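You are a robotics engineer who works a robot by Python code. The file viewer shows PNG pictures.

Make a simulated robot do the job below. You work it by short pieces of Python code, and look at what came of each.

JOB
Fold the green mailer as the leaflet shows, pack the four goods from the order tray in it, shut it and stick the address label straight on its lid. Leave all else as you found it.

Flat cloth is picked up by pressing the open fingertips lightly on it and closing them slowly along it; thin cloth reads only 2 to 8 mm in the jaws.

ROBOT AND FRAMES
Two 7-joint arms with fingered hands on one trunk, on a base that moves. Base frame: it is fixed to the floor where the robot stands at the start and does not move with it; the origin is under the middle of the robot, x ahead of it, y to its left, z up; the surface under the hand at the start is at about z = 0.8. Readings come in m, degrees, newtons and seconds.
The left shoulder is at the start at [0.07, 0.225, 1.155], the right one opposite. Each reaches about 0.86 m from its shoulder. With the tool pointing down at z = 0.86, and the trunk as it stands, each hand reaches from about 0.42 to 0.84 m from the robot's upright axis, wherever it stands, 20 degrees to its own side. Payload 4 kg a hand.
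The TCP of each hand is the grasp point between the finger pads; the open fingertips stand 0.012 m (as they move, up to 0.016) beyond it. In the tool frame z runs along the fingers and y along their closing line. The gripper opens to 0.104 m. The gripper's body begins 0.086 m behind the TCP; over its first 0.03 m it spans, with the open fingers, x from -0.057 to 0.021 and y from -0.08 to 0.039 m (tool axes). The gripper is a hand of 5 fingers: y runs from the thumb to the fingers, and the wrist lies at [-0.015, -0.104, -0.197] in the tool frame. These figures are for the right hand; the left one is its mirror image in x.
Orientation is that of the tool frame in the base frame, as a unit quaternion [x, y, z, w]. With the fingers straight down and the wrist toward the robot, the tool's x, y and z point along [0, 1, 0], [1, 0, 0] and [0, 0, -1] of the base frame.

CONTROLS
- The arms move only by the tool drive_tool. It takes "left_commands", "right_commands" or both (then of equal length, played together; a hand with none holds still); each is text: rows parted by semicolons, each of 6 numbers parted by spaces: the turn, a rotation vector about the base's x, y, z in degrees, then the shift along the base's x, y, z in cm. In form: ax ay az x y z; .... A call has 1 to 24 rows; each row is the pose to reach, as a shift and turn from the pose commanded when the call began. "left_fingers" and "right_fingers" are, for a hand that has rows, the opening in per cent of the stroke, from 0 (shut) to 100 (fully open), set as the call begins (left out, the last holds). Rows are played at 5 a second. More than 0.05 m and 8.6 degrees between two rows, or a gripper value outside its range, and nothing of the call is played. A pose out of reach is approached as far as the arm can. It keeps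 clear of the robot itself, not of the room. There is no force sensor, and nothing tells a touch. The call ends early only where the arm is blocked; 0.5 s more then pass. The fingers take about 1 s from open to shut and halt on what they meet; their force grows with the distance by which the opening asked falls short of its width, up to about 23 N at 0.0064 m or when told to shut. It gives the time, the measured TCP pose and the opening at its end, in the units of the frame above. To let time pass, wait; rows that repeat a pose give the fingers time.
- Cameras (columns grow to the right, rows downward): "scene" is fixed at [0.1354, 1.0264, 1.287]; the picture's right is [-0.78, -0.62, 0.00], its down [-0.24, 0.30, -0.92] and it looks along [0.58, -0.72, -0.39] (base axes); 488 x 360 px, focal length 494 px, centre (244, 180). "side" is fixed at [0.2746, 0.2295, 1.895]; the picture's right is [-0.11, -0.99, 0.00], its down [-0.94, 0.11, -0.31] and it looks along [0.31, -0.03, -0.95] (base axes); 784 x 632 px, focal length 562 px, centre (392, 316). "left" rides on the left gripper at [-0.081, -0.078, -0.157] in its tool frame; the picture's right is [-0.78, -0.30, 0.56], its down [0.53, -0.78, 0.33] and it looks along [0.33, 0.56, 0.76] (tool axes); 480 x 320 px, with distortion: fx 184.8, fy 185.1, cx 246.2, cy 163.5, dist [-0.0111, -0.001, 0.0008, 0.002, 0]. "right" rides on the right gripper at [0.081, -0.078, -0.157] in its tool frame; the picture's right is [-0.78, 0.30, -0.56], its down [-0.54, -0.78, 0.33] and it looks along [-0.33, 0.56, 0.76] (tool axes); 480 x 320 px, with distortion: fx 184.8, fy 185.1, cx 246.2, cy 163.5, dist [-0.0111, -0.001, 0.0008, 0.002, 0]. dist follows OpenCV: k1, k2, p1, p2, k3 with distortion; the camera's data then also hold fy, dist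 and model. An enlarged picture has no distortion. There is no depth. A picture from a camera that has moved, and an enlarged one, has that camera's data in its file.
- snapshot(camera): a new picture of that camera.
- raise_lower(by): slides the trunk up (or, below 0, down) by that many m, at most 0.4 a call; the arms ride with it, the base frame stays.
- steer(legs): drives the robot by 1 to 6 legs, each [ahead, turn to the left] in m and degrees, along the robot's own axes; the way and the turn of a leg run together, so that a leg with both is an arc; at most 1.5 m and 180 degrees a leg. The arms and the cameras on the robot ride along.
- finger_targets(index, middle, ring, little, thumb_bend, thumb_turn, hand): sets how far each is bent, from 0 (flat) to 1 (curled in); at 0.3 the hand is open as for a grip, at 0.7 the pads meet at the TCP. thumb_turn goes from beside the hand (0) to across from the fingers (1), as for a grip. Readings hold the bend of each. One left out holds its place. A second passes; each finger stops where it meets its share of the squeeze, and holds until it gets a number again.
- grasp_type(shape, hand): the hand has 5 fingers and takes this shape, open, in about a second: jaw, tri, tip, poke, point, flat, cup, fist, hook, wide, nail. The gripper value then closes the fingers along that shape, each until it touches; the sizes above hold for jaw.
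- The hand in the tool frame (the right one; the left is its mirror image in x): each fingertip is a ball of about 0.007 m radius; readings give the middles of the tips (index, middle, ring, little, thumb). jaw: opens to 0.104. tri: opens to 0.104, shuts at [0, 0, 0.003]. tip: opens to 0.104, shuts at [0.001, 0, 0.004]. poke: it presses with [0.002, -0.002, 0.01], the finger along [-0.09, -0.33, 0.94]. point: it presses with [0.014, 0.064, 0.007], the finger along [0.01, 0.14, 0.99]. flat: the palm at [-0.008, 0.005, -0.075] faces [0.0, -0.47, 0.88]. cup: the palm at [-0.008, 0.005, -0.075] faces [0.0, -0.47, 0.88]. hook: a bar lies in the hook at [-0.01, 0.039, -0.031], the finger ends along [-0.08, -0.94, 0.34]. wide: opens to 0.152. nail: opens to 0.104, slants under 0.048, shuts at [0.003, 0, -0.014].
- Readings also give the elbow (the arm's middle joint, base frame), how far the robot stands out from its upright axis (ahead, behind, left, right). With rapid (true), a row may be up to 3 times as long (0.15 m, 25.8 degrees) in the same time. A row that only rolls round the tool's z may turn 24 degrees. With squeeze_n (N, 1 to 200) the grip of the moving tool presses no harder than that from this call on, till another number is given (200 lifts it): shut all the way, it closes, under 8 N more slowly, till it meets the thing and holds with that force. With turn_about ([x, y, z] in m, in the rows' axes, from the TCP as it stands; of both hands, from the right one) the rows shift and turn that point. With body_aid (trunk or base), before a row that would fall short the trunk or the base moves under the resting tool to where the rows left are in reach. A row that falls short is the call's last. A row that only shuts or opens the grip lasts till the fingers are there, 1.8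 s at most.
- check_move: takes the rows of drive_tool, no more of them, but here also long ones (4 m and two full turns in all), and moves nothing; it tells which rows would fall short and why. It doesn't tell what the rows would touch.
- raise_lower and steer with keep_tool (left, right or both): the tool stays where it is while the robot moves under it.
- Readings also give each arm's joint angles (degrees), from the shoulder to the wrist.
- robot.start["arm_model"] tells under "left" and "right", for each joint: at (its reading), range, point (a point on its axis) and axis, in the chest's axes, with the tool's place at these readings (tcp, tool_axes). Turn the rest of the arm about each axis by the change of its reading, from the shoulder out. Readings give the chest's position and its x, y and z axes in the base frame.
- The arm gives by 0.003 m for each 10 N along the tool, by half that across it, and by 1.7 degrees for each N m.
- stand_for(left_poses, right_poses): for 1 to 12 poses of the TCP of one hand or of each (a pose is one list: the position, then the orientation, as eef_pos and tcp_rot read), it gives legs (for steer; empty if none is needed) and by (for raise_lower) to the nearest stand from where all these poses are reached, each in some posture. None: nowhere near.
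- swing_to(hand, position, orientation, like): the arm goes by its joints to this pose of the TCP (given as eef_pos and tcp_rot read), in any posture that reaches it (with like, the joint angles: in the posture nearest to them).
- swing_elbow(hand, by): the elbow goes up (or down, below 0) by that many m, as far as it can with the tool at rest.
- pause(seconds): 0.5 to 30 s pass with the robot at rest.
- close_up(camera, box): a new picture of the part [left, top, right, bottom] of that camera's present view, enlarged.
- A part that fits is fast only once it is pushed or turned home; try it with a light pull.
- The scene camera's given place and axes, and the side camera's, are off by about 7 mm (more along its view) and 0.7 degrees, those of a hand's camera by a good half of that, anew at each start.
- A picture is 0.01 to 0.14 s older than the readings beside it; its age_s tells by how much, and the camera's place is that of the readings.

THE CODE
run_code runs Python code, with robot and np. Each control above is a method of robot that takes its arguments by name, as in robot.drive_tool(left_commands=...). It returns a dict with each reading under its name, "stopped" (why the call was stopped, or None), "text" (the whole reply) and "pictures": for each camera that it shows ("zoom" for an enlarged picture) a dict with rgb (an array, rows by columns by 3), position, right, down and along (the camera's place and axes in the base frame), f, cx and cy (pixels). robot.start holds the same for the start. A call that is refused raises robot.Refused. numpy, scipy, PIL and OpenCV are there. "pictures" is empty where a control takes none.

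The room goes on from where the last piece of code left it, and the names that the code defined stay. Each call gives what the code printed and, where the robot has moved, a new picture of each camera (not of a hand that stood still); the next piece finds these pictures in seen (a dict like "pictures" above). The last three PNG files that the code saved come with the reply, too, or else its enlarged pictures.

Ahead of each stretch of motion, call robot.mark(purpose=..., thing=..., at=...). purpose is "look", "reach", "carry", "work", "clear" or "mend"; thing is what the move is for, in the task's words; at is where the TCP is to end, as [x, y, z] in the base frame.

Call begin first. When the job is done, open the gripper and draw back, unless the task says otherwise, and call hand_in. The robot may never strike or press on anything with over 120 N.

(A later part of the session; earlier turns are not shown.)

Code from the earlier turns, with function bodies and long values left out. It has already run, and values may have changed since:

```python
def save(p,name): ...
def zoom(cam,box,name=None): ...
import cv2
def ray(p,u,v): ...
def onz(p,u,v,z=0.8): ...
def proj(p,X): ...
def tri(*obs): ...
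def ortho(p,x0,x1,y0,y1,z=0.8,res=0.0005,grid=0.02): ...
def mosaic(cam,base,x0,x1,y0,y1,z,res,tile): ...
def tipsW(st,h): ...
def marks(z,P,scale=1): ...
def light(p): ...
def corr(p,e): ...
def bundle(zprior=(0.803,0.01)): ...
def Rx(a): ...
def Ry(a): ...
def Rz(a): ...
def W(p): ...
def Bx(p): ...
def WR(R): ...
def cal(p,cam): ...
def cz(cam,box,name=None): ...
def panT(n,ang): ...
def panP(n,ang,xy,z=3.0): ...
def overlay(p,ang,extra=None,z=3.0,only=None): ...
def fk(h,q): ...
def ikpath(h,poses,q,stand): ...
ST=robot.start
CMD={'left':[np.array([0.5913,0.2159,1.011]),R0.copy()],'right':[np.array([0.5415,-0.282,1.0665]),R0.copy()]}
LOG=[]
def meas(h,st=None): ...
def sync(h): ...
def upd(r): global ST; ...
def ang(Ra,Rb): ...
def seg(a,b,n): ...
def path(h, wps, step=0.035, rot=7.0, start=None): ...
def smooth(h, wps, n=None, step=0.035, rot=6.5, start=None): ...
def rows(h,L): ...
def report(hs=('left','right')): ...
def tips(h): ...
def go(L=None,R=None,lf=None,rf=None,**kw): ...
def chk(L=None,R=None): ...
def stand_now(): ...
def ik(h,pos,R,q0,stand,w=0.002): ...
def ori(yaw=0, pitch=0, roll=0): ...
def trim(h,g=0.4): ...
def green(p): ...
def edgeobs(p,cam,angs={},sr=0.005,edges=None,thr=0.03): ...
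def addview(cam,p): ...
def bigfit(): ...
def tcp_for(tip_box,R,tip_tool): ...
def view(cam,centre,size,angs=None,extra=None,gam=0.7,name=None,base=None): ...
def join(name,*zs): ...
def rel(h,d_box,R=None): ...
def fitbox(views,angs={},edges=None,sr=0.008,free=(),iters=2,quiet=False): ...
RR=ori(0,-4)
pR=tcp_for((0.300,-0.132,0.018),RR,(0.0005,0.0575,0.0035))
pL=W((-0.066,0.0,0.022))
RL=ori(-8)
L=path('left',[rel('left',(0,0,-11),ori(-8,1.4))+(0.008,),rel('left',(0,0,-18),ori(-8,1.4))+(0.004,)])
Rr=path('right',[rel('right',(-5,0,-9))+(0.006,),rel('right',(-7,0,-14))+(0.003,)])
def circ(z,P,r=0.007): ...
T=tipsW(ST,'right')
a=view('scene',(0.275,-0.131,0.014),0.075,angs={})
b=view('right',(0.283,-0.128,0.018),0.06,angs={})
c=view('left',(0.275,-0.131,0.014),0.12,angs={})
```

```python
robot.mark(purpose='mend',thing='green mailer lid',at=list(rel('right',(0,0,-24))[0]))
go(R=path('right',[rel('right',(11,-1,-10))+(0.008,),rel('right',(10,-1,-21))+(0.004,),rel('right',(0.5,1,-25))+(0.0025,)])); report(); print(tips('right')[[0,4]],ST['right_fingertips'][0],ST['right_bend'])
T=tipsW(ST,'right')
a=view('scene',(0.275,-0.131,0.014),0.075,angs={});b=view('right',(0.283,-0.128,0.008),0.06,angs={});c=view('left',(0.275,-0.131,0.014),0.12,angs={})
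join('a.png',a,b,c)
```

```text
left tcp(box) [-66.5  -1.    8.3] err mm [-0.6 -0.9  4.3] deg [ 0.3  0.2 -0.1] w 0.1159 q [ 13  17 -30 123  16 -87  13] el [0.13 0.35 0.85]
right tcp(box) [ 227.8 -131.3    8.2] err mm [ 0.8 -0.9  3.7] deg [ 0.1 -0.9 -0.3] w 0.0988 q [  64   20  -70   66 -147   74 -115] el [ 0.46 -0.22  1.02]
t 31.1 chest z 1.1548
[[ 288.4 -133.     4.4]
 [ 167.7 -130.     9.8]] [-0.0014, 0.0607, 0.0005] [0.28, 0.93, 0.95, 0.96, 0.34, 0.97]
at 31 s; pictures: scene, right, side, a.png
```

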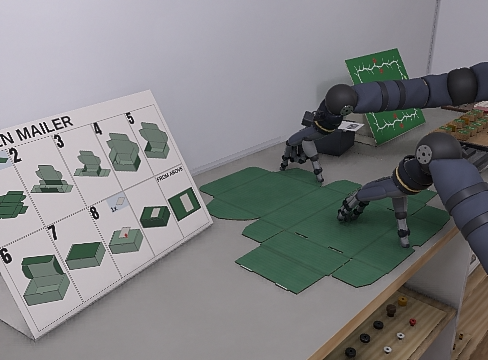

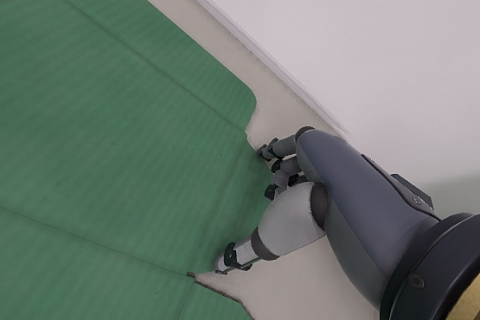

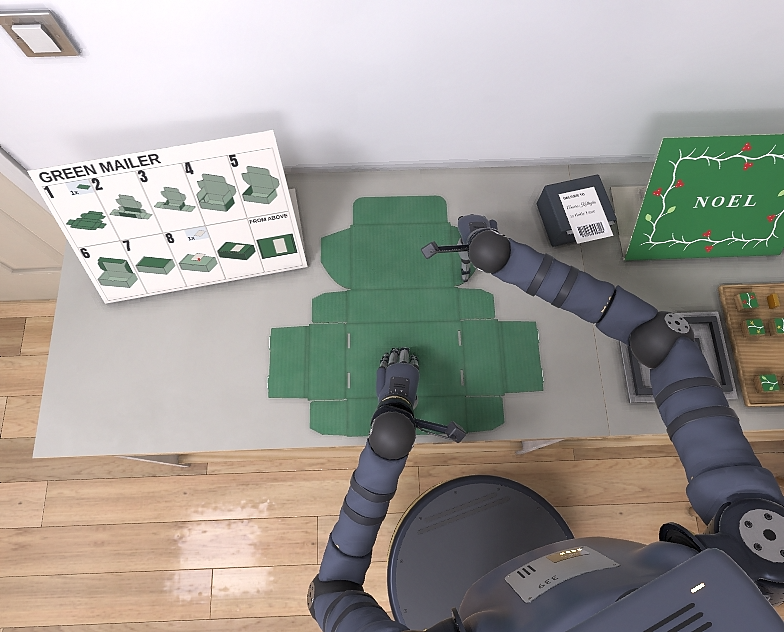

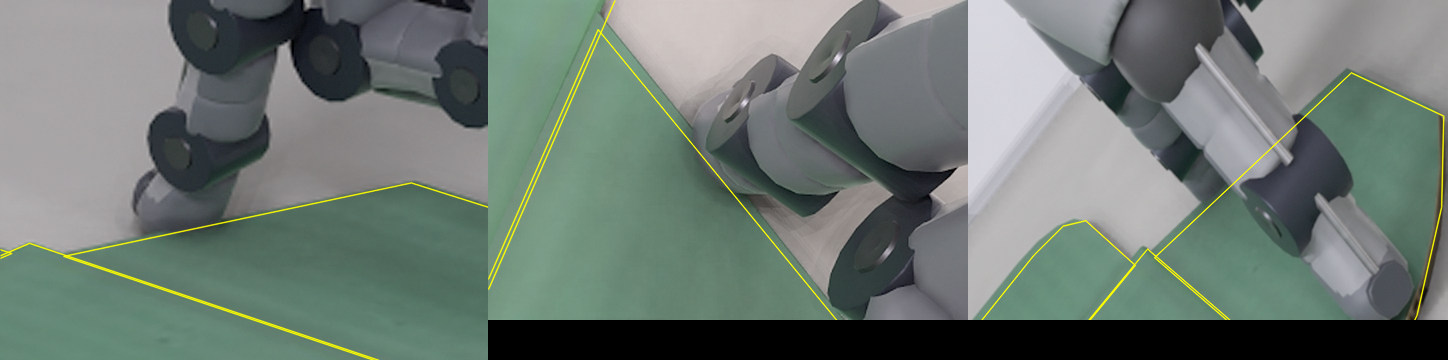

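```python
robot.mark(purpose='work',thing='green mailer lid',at=list(rel('right',(-4,0,24))[0]))
go(R=path('right',[rel('right',(-2,0.7,3))+(0.0015,),rel('right',(-2.5,1,10))+(0.002,),rel('right',(-3.5,1,24))+(0.004,)])); report(); print(tips('right')[[0,4]],ST['right_fingertips'][0],ST['right_bend'])
a=view('scene',(0.275,-0.131,0.02),0.1,angs={});b=view('scene',(0.2,-0.06,0.015),0.4,angs={})
join('a.png',a,b)
```

```text
left tcp(box) [-66.8   0.4   8.4] err mm [-0.8  0.5  4.4] deg [ 0.2 -0.2  0.2] w 0.1167 q [ 12  17 -30 123  15 -86  13] el [0.13 0.35 0.85]
right tcp(box) [ 220.3 -129.4   29.9] err mm [-3.   0.4  1.4] deg [-0.  -0.1 -0.1] w 0.0988 q [  66   20  -70   69 -145   77 -115] el [ 0.47 -0.23  1.03]
t 33.8 chest z 1.1548
[[ 278.5 -129.6   23.7]
 [ 159.3 -128.7   32. ]] [-0.0002, 0.0585, 0.0022] [0.3, 0.93, 0.95, 0.96, 0.34, 0.97]
at 34 s; pictures: scene, right, side, a.png
```

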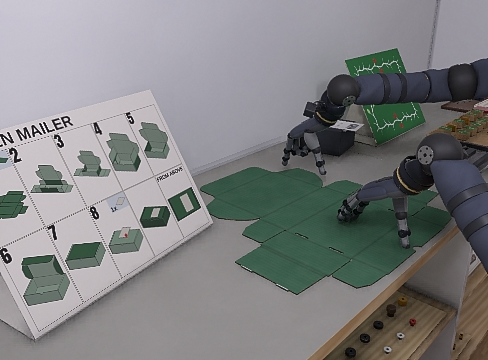

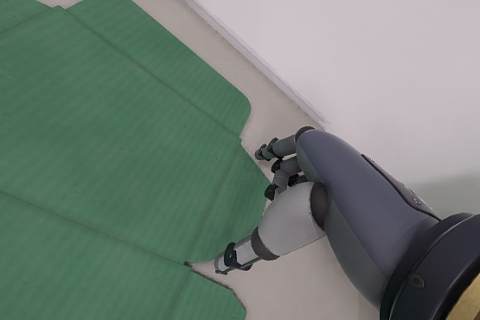

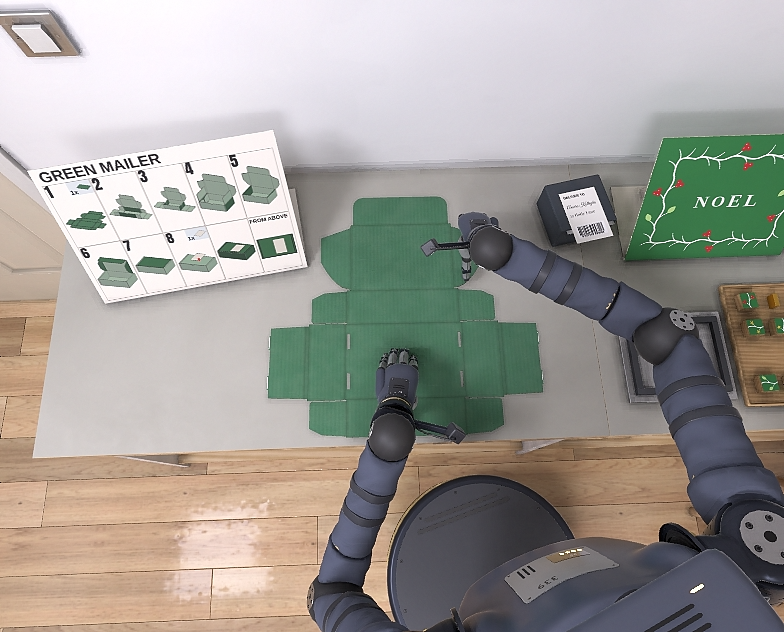

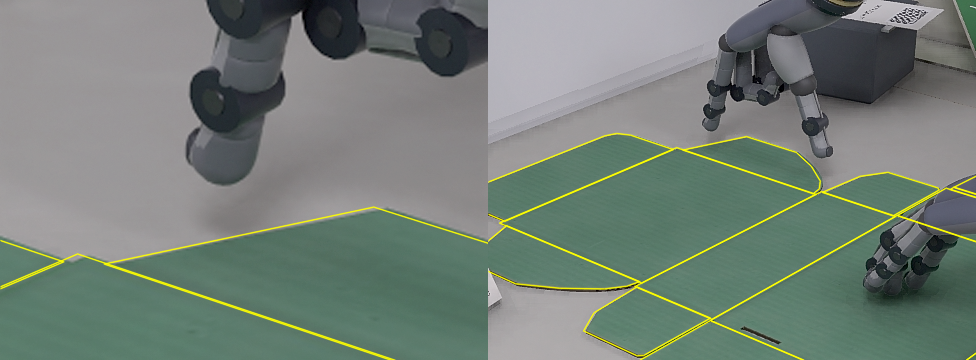

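```python
fitbox([('side',zoom('side',[250,180,570,440])),('scene',zoom('scene',[180,140,450,310]))])
RR=ori(-12,2); pR=tcp_for((0.301,-0.132,0.040),RR,(0.002,0.0196,-0.0134))
robot.mark(purpose='mend',thing='green mailer lid',at=list(pR-[0.01,0,0.033]))
go(R=smooth('right',[(pR,RR)],step=0.015),rf=25)
upd(robot.finger_targets(hand='right',middle=0.0,thumb_turn=0.2,thumb_bend=0.3))
report(['right']); print(tips('right'),ST['right_fingertips'],ST['right_bend'])
join('a.png',view('scene',(0.29,-0.131,0.05),0.2),view('scene',(0.30,-0.131,0.04),0.08))
```

```text
box [0.5329 0.1817 0.8005] -5.0 n [127, 130] med 0.24 {}
right tcp(box) [ 280.7 -128.9   26.7] err mm [-1.1  1.2  0.8] deg [0.1 0.1 0. ] w 0.0593 q [  72   13  -78   51 -146   72 -104] el [ 0.48 -0.18  1.06]
t 37.3 chest z 1.1532
[[ 301.5 -130.2   41.5]
 [ 284.4 -140.6   50. ]
 [ 266.3 -151.7   82.6]
 [ 263.4 -163.    88.4]
 [ 235.4 -103.1   22.7]] [[0.0031, 0.0211, -0.0141], [-0.0107, 0.0068, -0.0231], [-0.0253, -0.0075, -0.0562], [-0.0369, -0.0078, -0.062], [0.0158, -0.0498, 0.0024]] [0.71, 0.78, 0.95, 0.96, 0.34, 0.96]
at 37 s; pictures: scene, right, side, a.png
```

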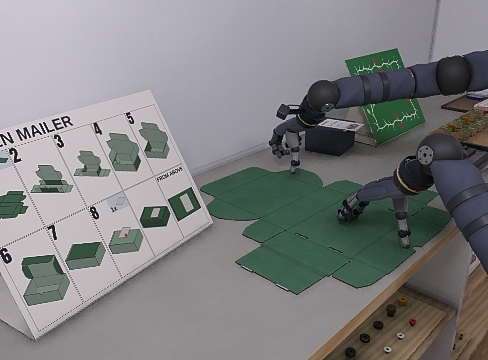

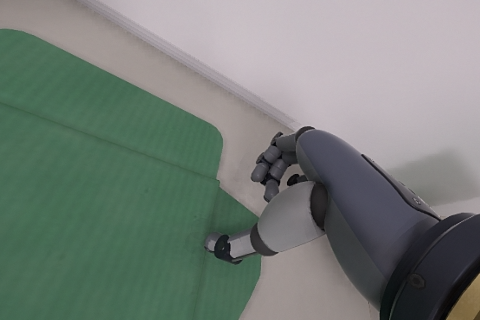

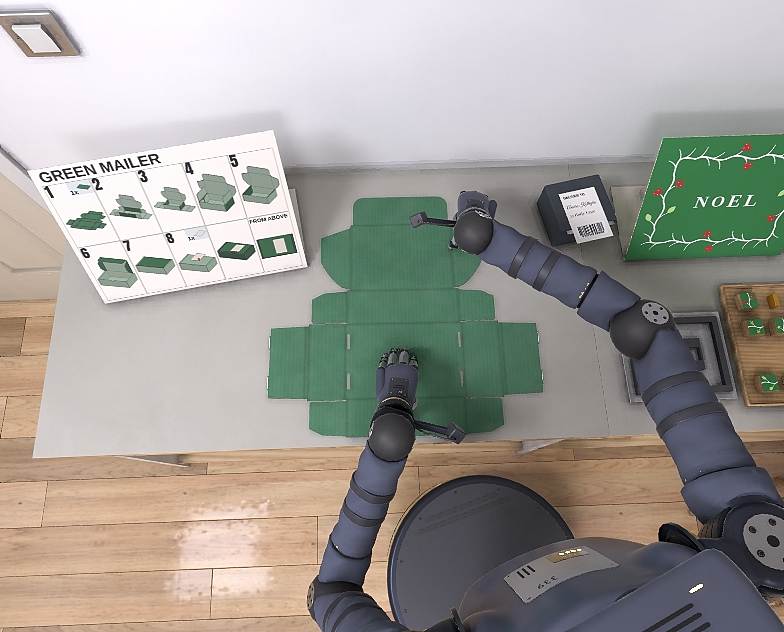

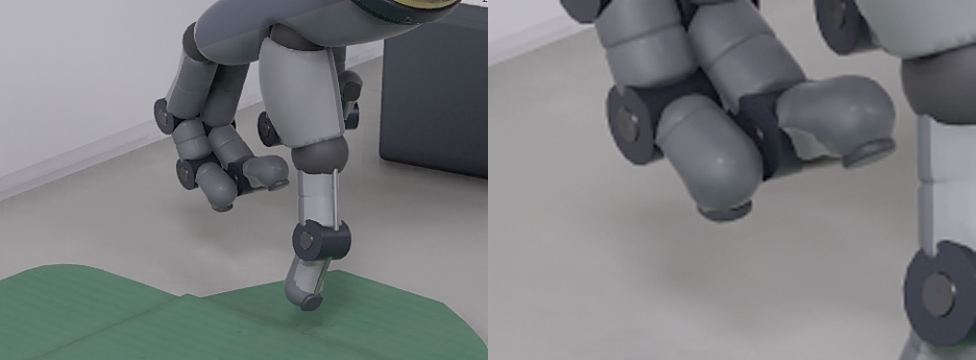

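```python
r=robot.snapshot(camera='right'); print(r.keys()); print(r['text'][:600])
join('a.png',view('right',(0.28,-0.128,0.04),0.13),view('scene',(0.27,-0.131,0.05),0.15))
print(LOG[-2]['right_fingertips'],LOG[-2]['right_bend'],LOG[-2]['clock'])
```

```text
dict_keys(['stopped', 'text', 'taken', 'pictures'])
taken
[[0.0024, 0.02, -0.0145], [-0.0093, -0.0037, -0.0472], [-0.0253, -0.0075, -0.0562], [-0.0369, -0.0078, -0.062], [0.0029, -0.0205, -0.0156]] [0.71, 0.93, 0.95, 0.96, 0.5, 1.0] 36.0
at 37 s; pictures: a.png
```

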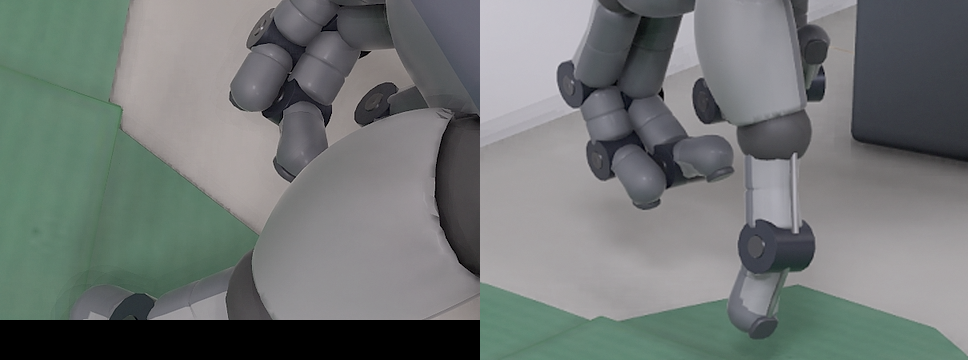

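```python
upd(robot.pause(seconds=1.0)); print(ST['right_fingertips'],ST['right_bend'],ST['right_shape']); print(ST['left_fingertips'],ST['left_bend'])
```

```text
[[0.0024, 0.0212, -0.0139], [-0.0102, 0.0372, -0.0058], [-0.0253, -0.0075, -0.0562], [-0.0369, -0.0078, -0.062], [0.0427, -0.0617, -0.0049]] [0.71, 0.51, 0.95, 0.96, 0.3, 0.7] fingers
[[-0.007, 0.0657, 0.0006], [0.01, 0.0724, 0.0021], [0.0293, 0.0746, -0.0044], [0.0446, 0.0594, -0.0208], [0.0037, -0.0656, -0.0012]] [0.25, 0.22, 0.2, 0.26, 0.16, 0.99]
at 38 s; pictures: scene, right, side
```

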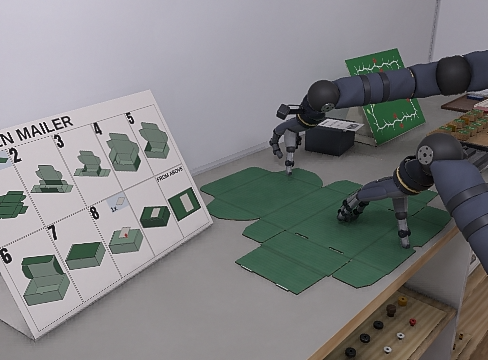

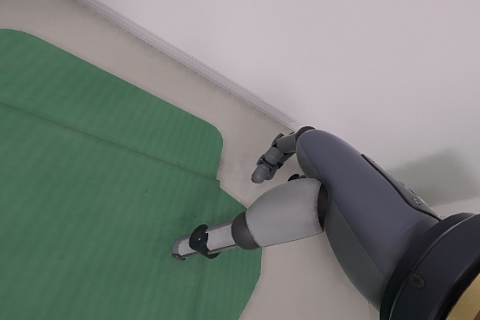

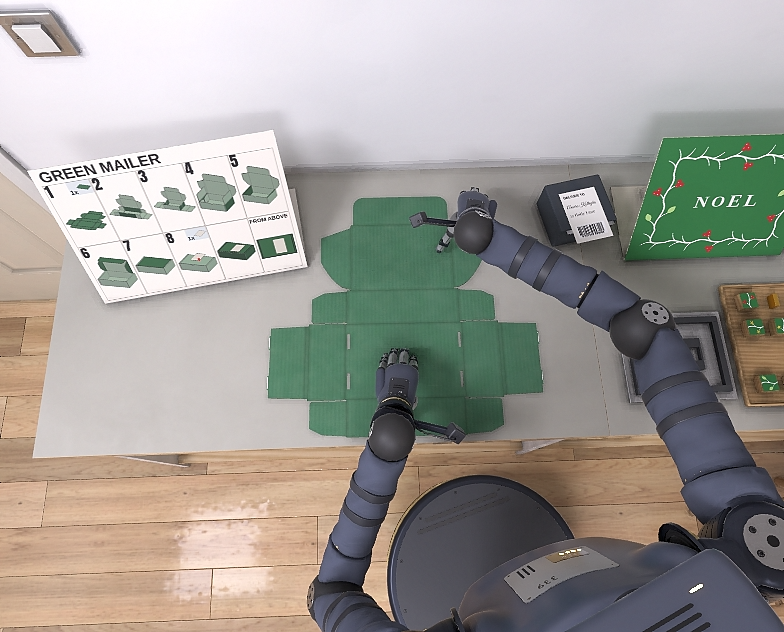

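```python
upd(robot.pause(seconds=2.0)); print(ST['right_fingertips'],ST['right_bend']); print(tips('right'))
join('a.png',view('scene',(0.29,-0.131,0.06),0.25),view('scene',(0.30,-0.131,0.04),0.08))
```

```text
[[0.0024, 0.0212, -0.0139], [-0.0103, 0.086, -0.0082], [-0.0253, -0.0075, -0.0562], [-0.0369, -0.0078, -0.062], [0.1002, -0.0406, -0.0536]] [0.71, 0.14, 0.95, 0.96, 0.34, 0.2]
[[ 301.5 -130.9   41.3]
 [ 362.4 -156.8   37.7]
 [ 266.3 -151.7   82.6]
 [ 263.4 -163.    88.4]
 [ 260.1  -22.1   79. ]]
at 40 s; pictures: scene, right, side, a.png
```

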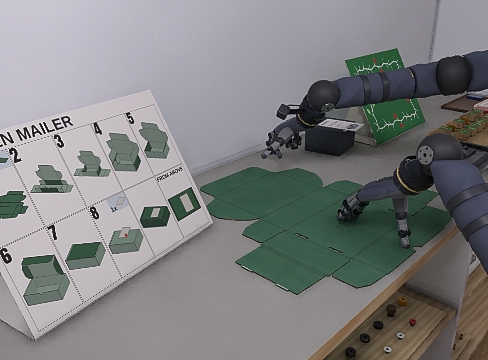

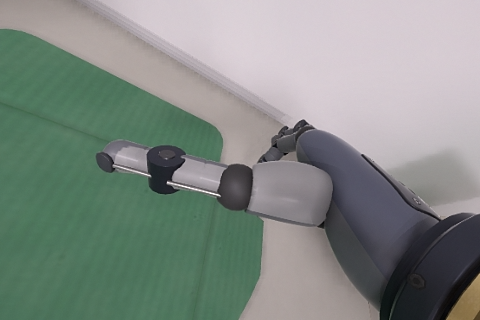

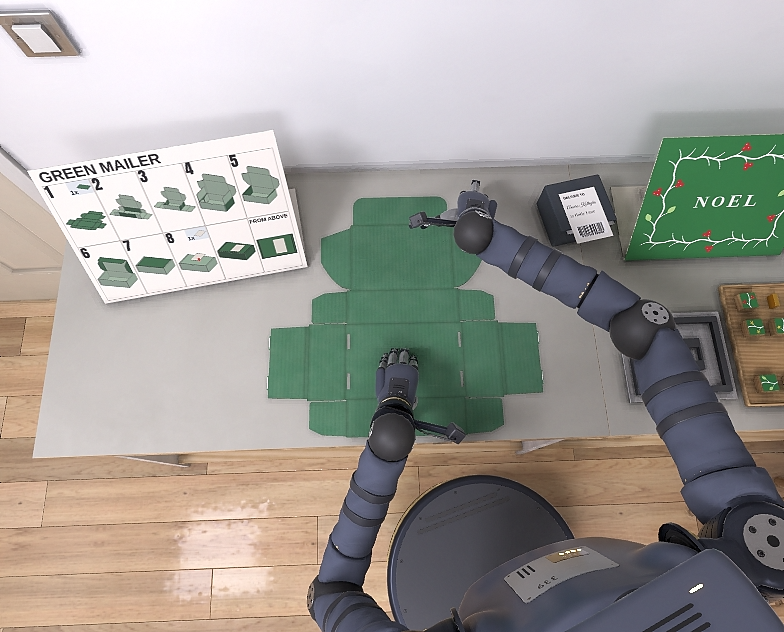

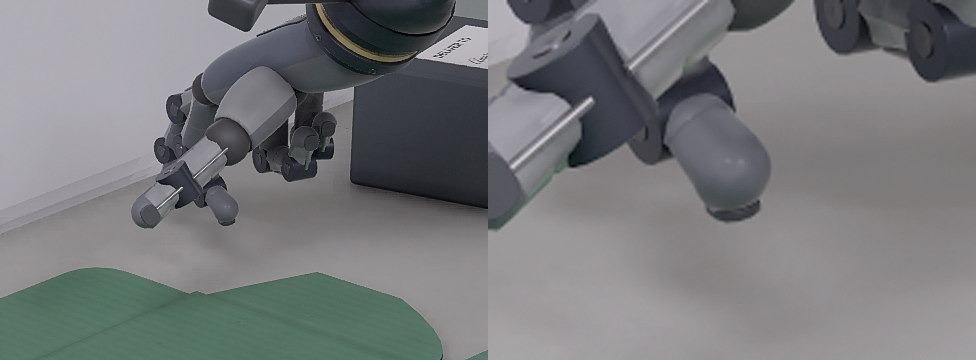

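```python
robot.mark(purpose='work',thing='green mailer lid',at=list(rel('right',(-17,0,-35))[0]))
go(R=path('right',[rel('right',(-5,-1,-22))+(0.006,),rel('right',(-7,-1,-35.5))+(0.004,),rel('right',(-16,1,-35.5))+(0.0025,)])); report(); print(tips('right')[:2],ST['right_fingertips'][:2],ST['right_bend'])
a=view('scene',(0.275,-0.131,0.012),0.07,angs={});b=view('right',(0.283,-0.128,0.008),0.06,angs={});c=view('left',(0.275,-0.131,0.014),0.12,angs={})
join('a.png',a,b,c)
```

```text
left tcp(box) [-64.5  -0.5   8.3] err mm [-0.6  0.4  4.3] deg [ 0.2 -0.2  0.2] w 0.1172 q [ 12  17 -30 123  15 -86  13] el [0.12 0.35 0.85]
right tcp(box) [ 266.1 -129.    -7.5] err mm [ 0.2 -0.   2.1] deg [ 0.3 -0.3 -0.2] w 0.1082 q [  70   13  -83   53 -146   69  -99] el [ 0.48 -0.18  1.05]
t 43.0 chest z 1.1548
[[ 287.7 -132.3    7.2]
 [ 366.6 -160.6   16. ]] [[0.0014, 0.0224, -0.0138], [-0.0095, 0.1058, -0.0194]] [0.7, 0.0, 0.95, 0.96, 0.3, 0.22]
at 43 s; pictures: scene, right, side, a.png
```

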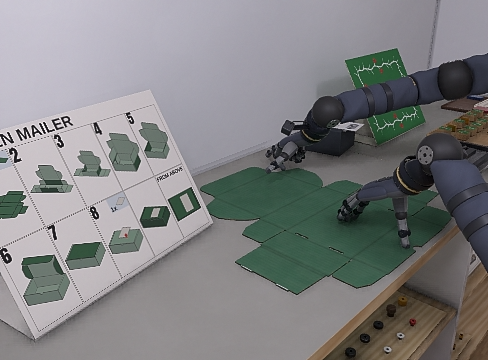

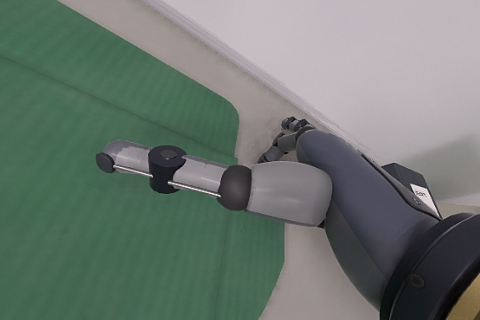

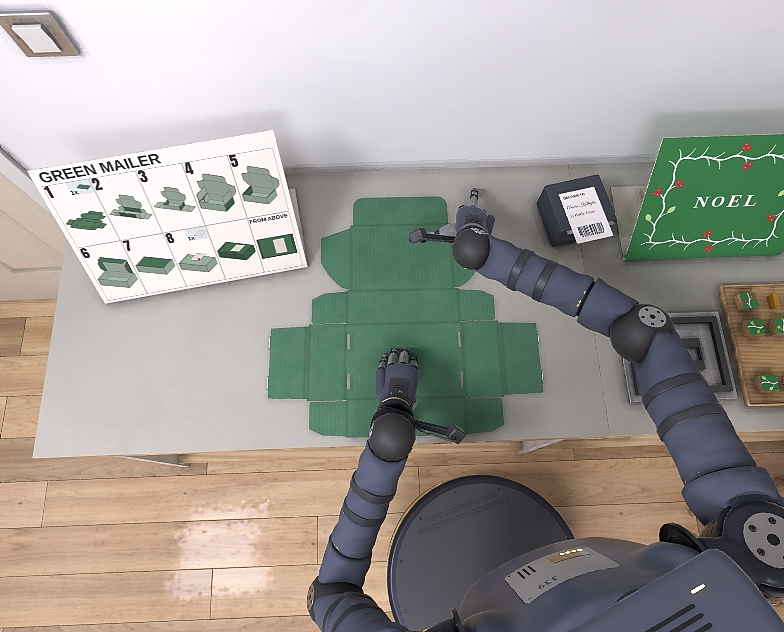

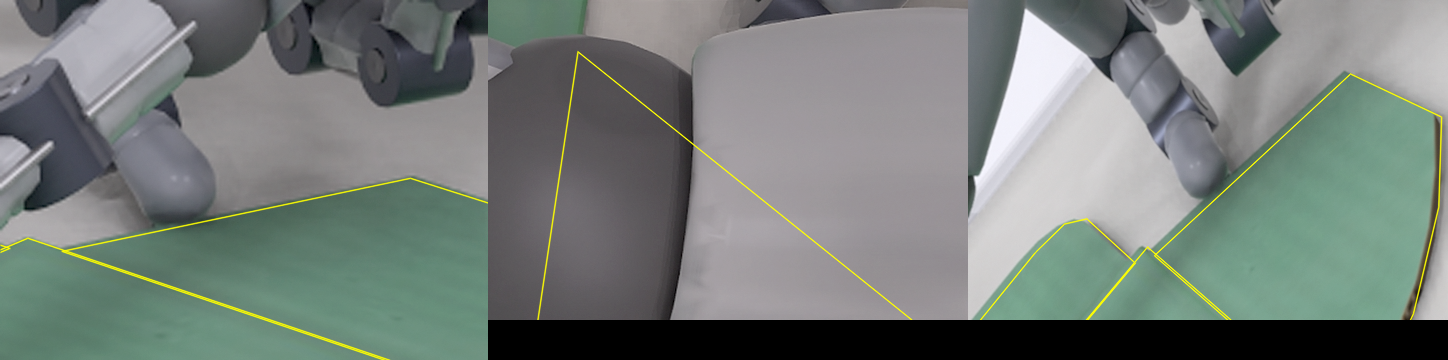

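```python
go(R=path('right',[rel('right',(-2,0.5,0))+(0.002,),rel('right',(-2.3,0.5,4))+(0.005,),rel('right',(-3.8,0.5,27))+(0.006,)])); report(); print(tips('right')[:2],ST['right_fingertips'][:2],ST['right_bend'])
a=view('scene',(0.275,-0.131,0.03),0.07);b=view('scene',(0.2,-0.02,0.015),0.45,angs={});c=view('left',(0.275,-0.131,0.024),0.12)
join('a.png',a,b,c)
```

```text
left tcp(box) [-64.4  -0.6   8.3] err mm [-0.5  0.3  4.3] deg [ 0.2 -0.2  0.2] w 0.1168 q [ 12  17 -30 123  15 -86  13] el [0.12 0.35 0.85]
right tcp(box) [ 262.4 -128.9   16.2] err mm [ 0.2 -0.4 -1.2] deg [ 0.1  0.1 -0.2] w 0.1094 q [  72   15  -82   57 -145   73  -99] el [ 0.48 -0.19  1.06]
t 44.7 chest z 1.1548
[[ 285.4 -131.9   29.7]
 [ 363.1 -160.5   39. ]] [[0.002, 0.0236, -0.0127], [-0.0095, 0.1058, -0.0194]] [0.68, 0.0, 0.95, 0.96, 0.3, 0.22]
at 45 s; pictures: scene, right, side, a.png
```

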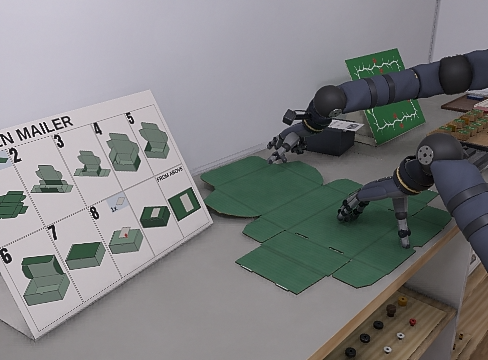

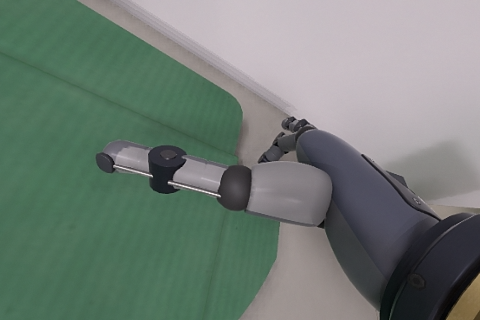

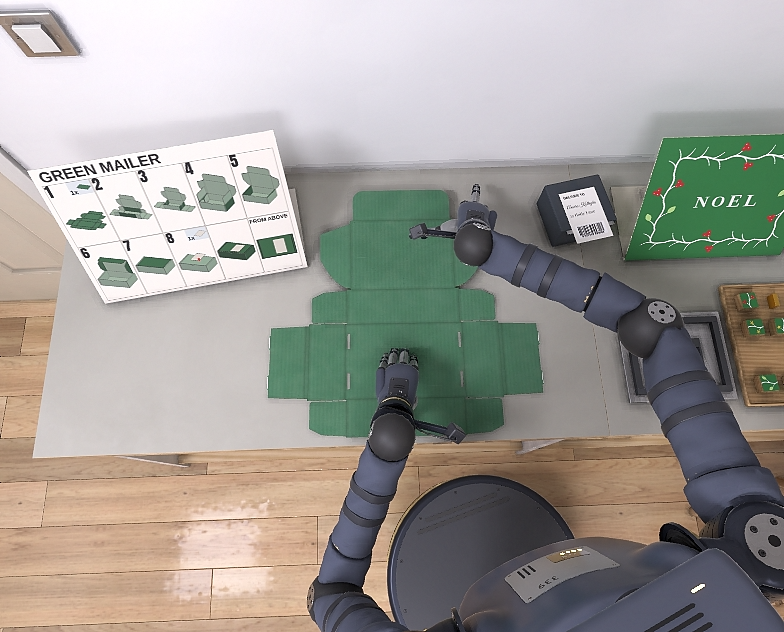

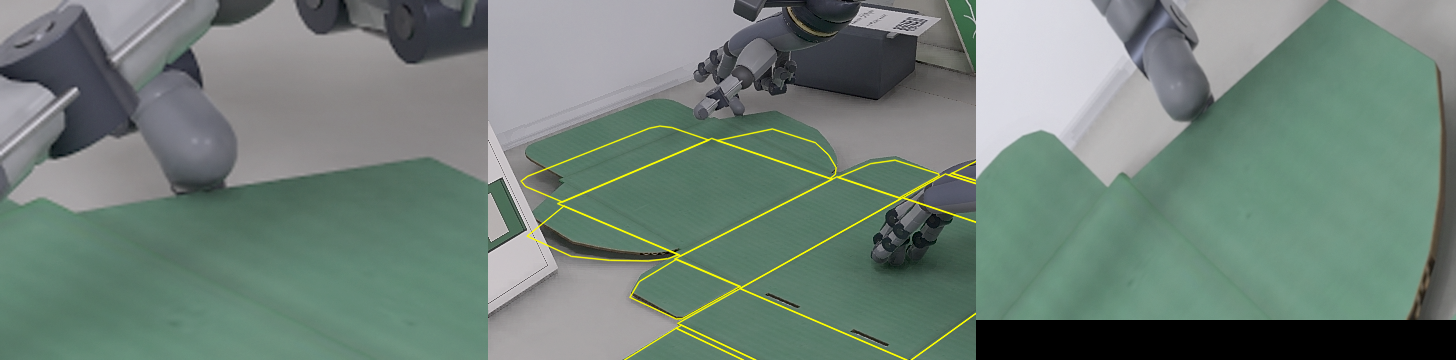

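```python
upd(robot.finger_targets(hand='right',middle=0.70)); print(ST['right_fingertips'][:2],ST['right_bend'])
upd(robot.pause(seconds=2.0)); report(['right']); print(tips('right')[:2],ST['right_fingertips'][:2],ST['right_bend'])
a=view('scene',(0.275,-0.135,0.025),0.09);b=view('scene',(0.2,-0.02,0.015),0.45,angs={});c=view('left',(0.275,-0.135,0.02),0.12)
join('a.png',a,b,c)
```

```text
[[0.002, 0.0236, -0.0127], [-0.0141, 0.061, 0.0069]] [0.68, 0.28, 0.95, 0.96, 0.34, 0.21]
right tcp(box) [ 264.5 -129.7   17.8] err mm [ 2.3 -1.4  0.4] deg [ 0.1  0.  -0.2] w 0.1071 q [  72   15  -82   57 -145   73 -100] el [ 0.48 -0.19  1.06]
t 48.0 chest z 1.1554
[[ 284.5 -132.2   33.1]
 [ 266.9 -141.7   16.2]] [[0.0018, 0.0205, -0.0146], [-0.0112, 0.0048, 0.0017]] [0.71, 0.71, 0.95, 0.97, 0.34, 0.19]
at 48 s; pictures: scene, side, a.png
```

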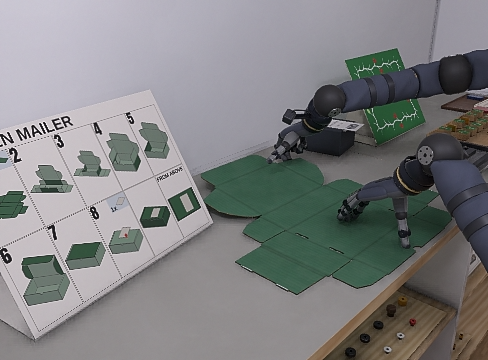

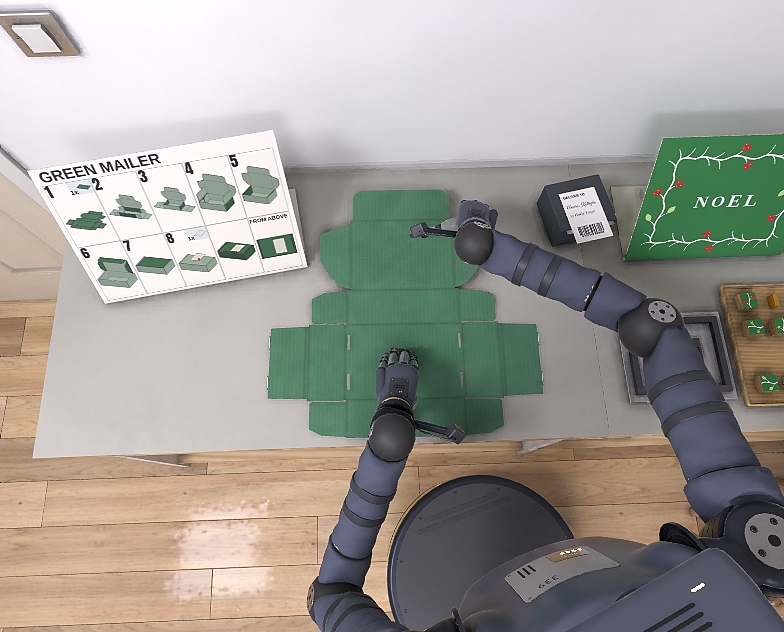

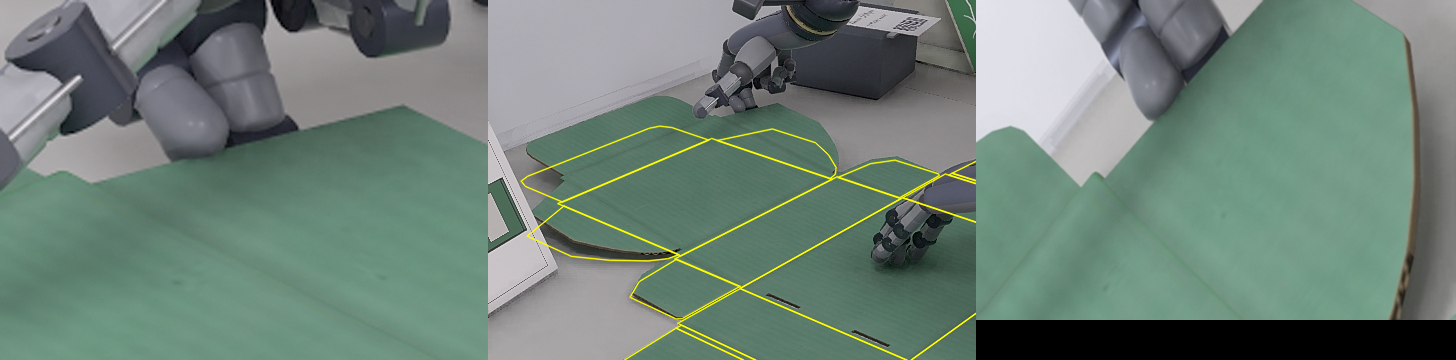

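```python
MT=np.array([-0.0112,0.0048,0.0017])
def backpose(phi,r,yaw,pitch,Y=-0.140):
    f=np.radians(phi);c=np.array([0.078+r*np.cos(f)+0.0085*np.sin(f),Y,0.0015+r*np.sin(f)-0.0085*np.cos(f)]);R=ori(yaw,pitch)
    return (tcp_for(c,R,MT),R)
upd(robot.finger_targets(hand='right',index=0.45))
Rr=[backpose(f,np.interp(f,[7,45],[0.187,0.184]),np.interp(f,[7,45],[-12,0]),2) for f in [9,12,16,21,26,31,36,41,45]]
robot.mark(purpose='work',thing='green mailer back wall',at=list(Rr[-1][0]))
go(R=Rr); report(); print(tips('right')[:2],ST['right_bend'])
A=fitbox([('side',zoom('side',[250,160,570,440])),('scene',zoom('scene',[180,80,450,310]))],angs={'B':40,'lid':8},free=('B','lid','tuck','wR'),iters=4,sr=0.015)
a=view('scene',(0.21,-0.135,0.13),0.12);b=view('scene',(0.17,0,0.09),0.5,angs=A)
join('a.png',a,b)
```

```text
left tcp(box) [-64.6  -0.7   8.2] err mm [-0.7  0.2  4.2] deg [ 0.1 -0.2  0. ] w 0.1177 q [ 12  17 -30 123  15 -86  13] el [0.12 0.35 0.85]
right tcp(box) [ 209.9 -128.5  127.2] err mm [0.7 0.3 0.1] deg [ 0.1 -0.3 -0. ] w 0.1221 q [  79   26  -80   83 -138   83 -105] el [ 0.49 -0.26  1.1 ]
t 51.6 chest z 1.1554
[[ 250.5 -124.   128.7]
 [ 216.4 -140.7  122. ]] [0.46, 0.69, 0.95, 0.96, 0.34, 0.2]
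box [0.5317 0.1817 0.8005] -5.37 n [122, 137] med 0.32 {'B': np.float64(36.3), 'lid': np.float64(9.5), 'tuck': np.float64(-1.8), 'wR': np.float64(7.0)}
at 52 s; pictures: scene, right, side, a.png
```

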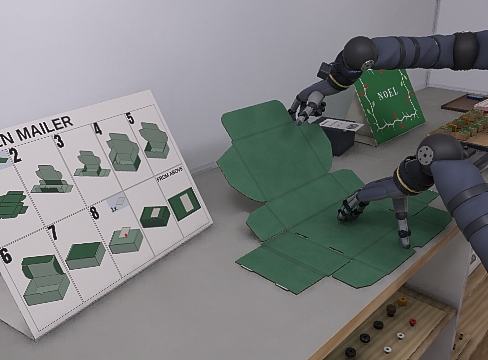

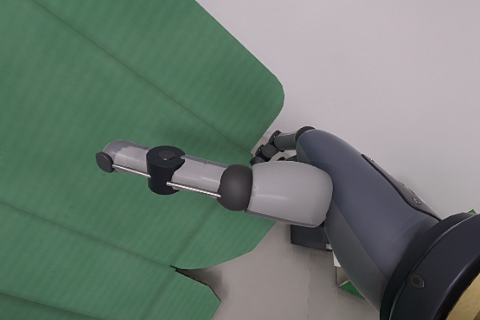

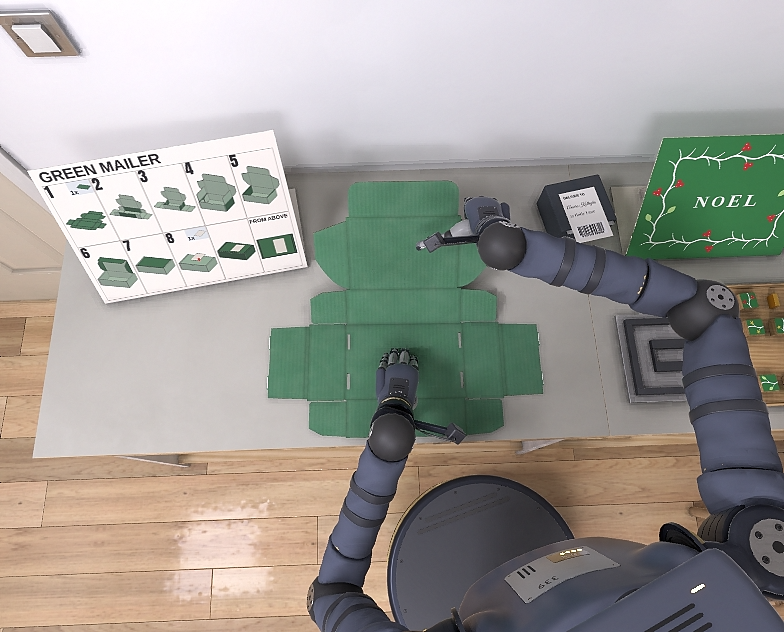

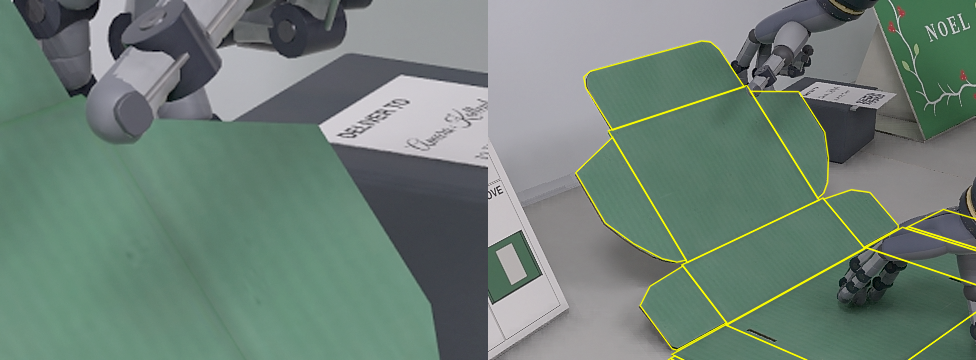

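```python
upd(robot.finger_targets(hand='right',thumb_turn=1.0))
Rr=[backpose(f,np.interp(f,[45,60,90,117],[0.184,0.182,0.170,0.168]),np.interp(f,[45,100],[0,12]),np.interp(f,[80,117],[2,8]),Y=-0.141) for f in [48,52,57,62,68,74,80,86,92,98,104,109,113,116]]
robot.mark(purpose='work',thing='green mailer back wall',at=list(Rr[-1][0]))
go(R=Rr); report(); print(tips('right')[[0,1,4]],ST['right_bend'])
def fitnow(angs,free,sr=0.012,iters=4,edges=None):
    return fitbox([('side',zoom('side',[250,160,570,440])),('scene',zoom('scene',[190,40,470,310]))],angs=angs,free=free,iters=iters,sr=sr,edges=edges)
A=fitnow({'B':107,'lid':11,'wR':7},('B','lid','tuck','wR'))
a=view('scene',(0.0,-0.135,0.16),0.2);b=view('scene',(0.03,0,0.12),0.5,angs=A)
join('a.png',a,b)
```

```text
left tcp(box) [-63.4  -1.2   8.2] err mm [-0.7 -0.   4.2] deg [ 0.1 -0.2  0. ] w 0.1174 q [ 12  17 -30 124  16 -86  13] el [0.13 0.35 0.85]
right tcp(box) [   5.3 -131.6  159.1] err mm [ 0.5 -0.5  1.8] deg [ 0.   0.  -0.1] w 0.0857 q [  85   31  -88  128 -138  101  -82] el [ 0.49 -0.28  1.13]
t 56.2 chest z 1.1535
[[  43.7 -118.9  164.5]
 [   9.8 -142.9  155.4]
 [ -52.5 -143.9  148.7]] [0.46, 0.71, 0.95, 0.96, 0.33, 0.97]
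box [0.5315 0.181  0.8005] -5.59 n [48, 127] med 0.33 {'B': np.float64(110.1), 'lid': np.float64(9.0), 'tuck': np.float64(-0.2), 'wR': np.float64(6.2)}
at 56 s; pictures: scene, right, side, a.png
```

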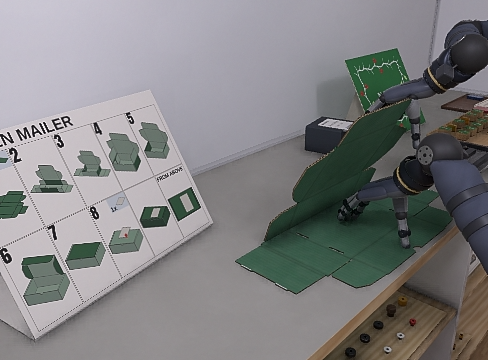

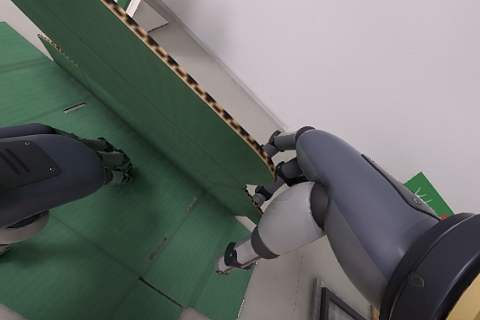

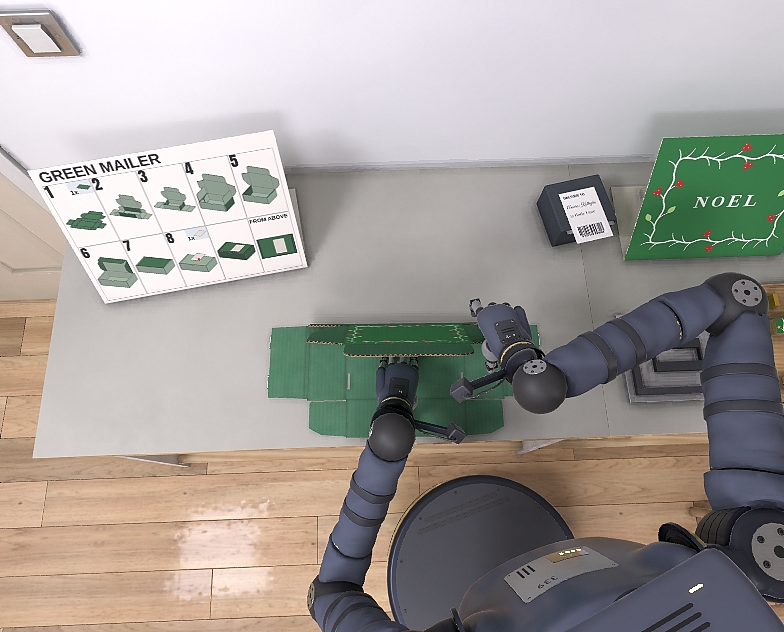

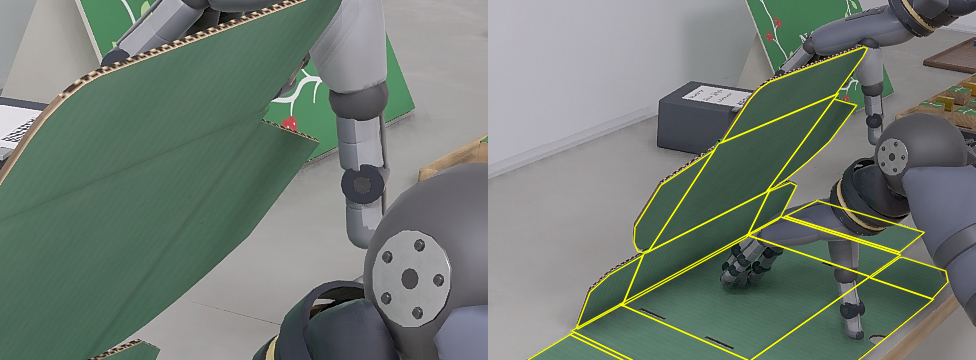

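```python
Rr=[backpose(f,0.168,12,np.interp(f,[80,117],[2,8]),Y=-0.141) for f in [112,106,99,92,86,82]]
robot.mark(purpose='clear',thing='green mailer back wall',at=list(Rr[-1][0]))
go(R=Rr); report(['right'])
A=fitnow({'B':93,'lid':1,'wR':0},('B','lid','tuck','wR'),sr=0.015)
a=view('right',(0.08,-0.135,0.16),0.15);b=view('scene',(0.03,0,0.12),0.5,angs=A)
join('a.png',a,b)
```

```text
right tcp(box) [ 101.5 -133.1  168. ] err mm [-1.4 -1.9 -0.2] deg [0.2 0.1 0.2] w 0.0857 q [  87   34  -85  109 -130   88  -99] el [ 0.48 -0.3   1.14]
t 57.8 chest z 1.1536
box [0.5314 0.1809 0.8005] -5.65 n [74, 81] med 0.31 {'B': np.float64(81.3), 'lid': np.float64(6.8), 'tuck': np.float64(46.9), 'wR': np.float64(-83.5)}
at 58 s; pictures: scene, right, side, a.png
```

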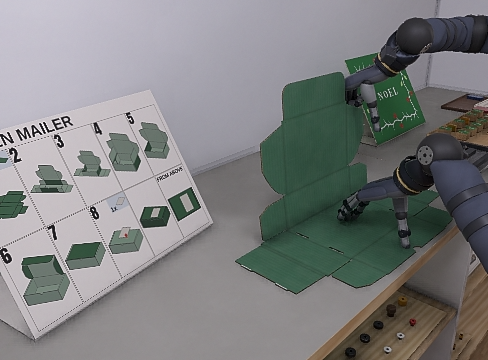

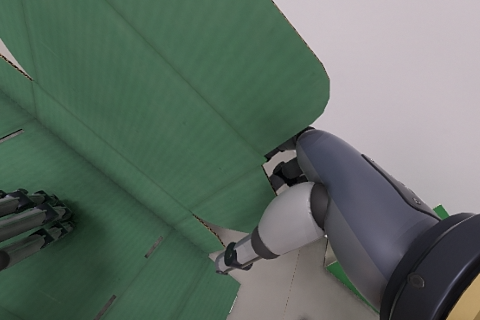

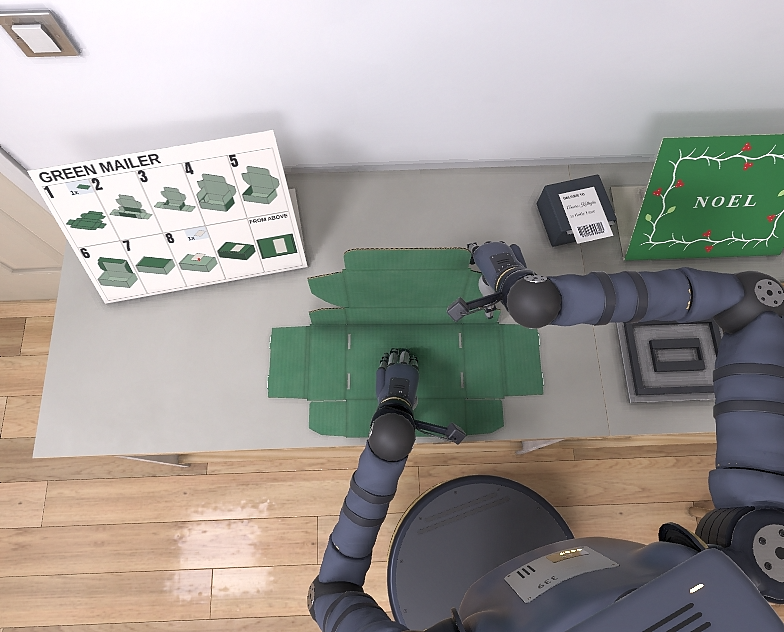

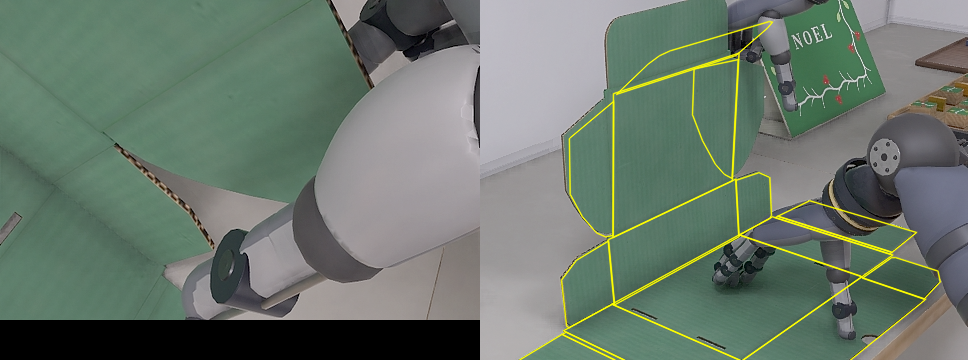

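```python
A=fitnow({'B':80,'lid':2,'wR':0},('B','lid','tuck','wR','wL','eBL','eBR'),sr=0.008)
a=view('right',(0.1,-0.1,0.13),0.3,angs=A);b=view('scene',(0.05,0,0.14),0.5,angs=A)
join('a.png',a,b); print(tips('right'))
```

```text
box [0.5314 0.1809 0.8005] -5.66 n [119, 136] med 0.34 {'B': np.float64(81.3), 'lid': np.float64(1.7), 'tuck': np.float64(1.9), 'wR': np.float64(4.3), 'wL': np.float64(2.1), 'eBL': np.float64(0.2), 'eBR': np.float64(0.1)}
[[ 140.4 -119.8  169.5]
 [ 104.3 -144.8  164.2]
 [  97.6 -159.9  223.8]
 [  99.7 -171.6  229.4]
 [  43.2 -145.7  163.3]]
at 58 s; pictures: a.png
```

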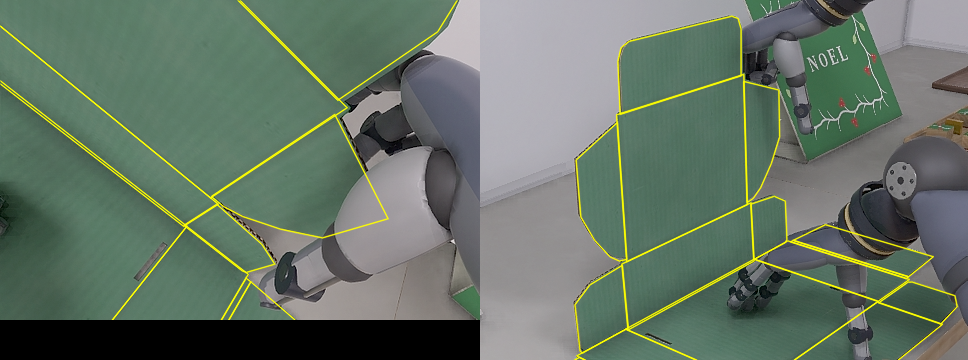

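```python
def bp2(f): return backpose(f,0.166,np.interp(f,[90,130],[12,15]),np.interp(f,[80,130],[2,10]),Y=-0.142)
Rr=[bp2(f) for f in [88,96,104,112,119,125,129,131,131,131]]
robot.mark(purpose='work',thing='green mailer back wall',at=list(Rr[-1][0]))
go(R=Rr); report()
z1_=zoom('side',[250,160,570,440]); z2_=zoom('scene',[190,40,470,310])
Rr=[bp2(f) for f in [127,120,112,104,96,89,84]]
robot.mark(purpose='clear',thing='green mailer back wall',at=list(Rr[-1][0]))
go(R=Rr)
A1=fitbox([('side',z1_),('scene',z2_)],angs={'B':124,'lid':10,'wR':7},free=('B','lid','tuck'),iters=3,sr=0.01)
A=fitnow({'B':90,'lid':2,'wR':2},('B','lid','tuck','wR','wL'),sr=0.012,iters=3)
join('a.png',overlay(cal(z2_,'scene'),A1),view('scene',(0.05,0,0.14),0.5,angs=A)); print(tips('right')[1])
```

```text
left tcp(box) [-63.3  -0.6   7.5] err mm [-0.8  0.1  3.5] deg [ 0.3  0.6 -0.1] w 0.1175 q [ 13  17 -30 123  16 -86  13] el [0.13 0.35 0.85]
right tcp(box) [ -32.4 -134.1  133.4] err mm [-0.3 -1.6  0.2] deg [ 0.4  0.  -0. ] w 0.0857 q [  89   28 -100  134 -142  100  -71] el [ 0.49 -0.26  1.15]
t 60.2 chest z 1.155
box [0.5315 0.1811 0.8005] -5.61 n [60, 102] med 0.32 {'B': np.float64(126.6), 'lid': np.float64(7.8), 'tuck': np.float64(0.2)}
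box [0.5314 0.1808 0.8005] -5.67 n [87, 127] med 0.34 {'B': np.float64(85.2), 'lid': np.float64(1.6), 'tuck': np.float64(-7.4), 'wR': np.float64(18.6), 'wL': np.float64(-0.9)}
[  99.1 -143.2  161.9]
at 62 s; pictures: scene, right, left, side, a.png
```

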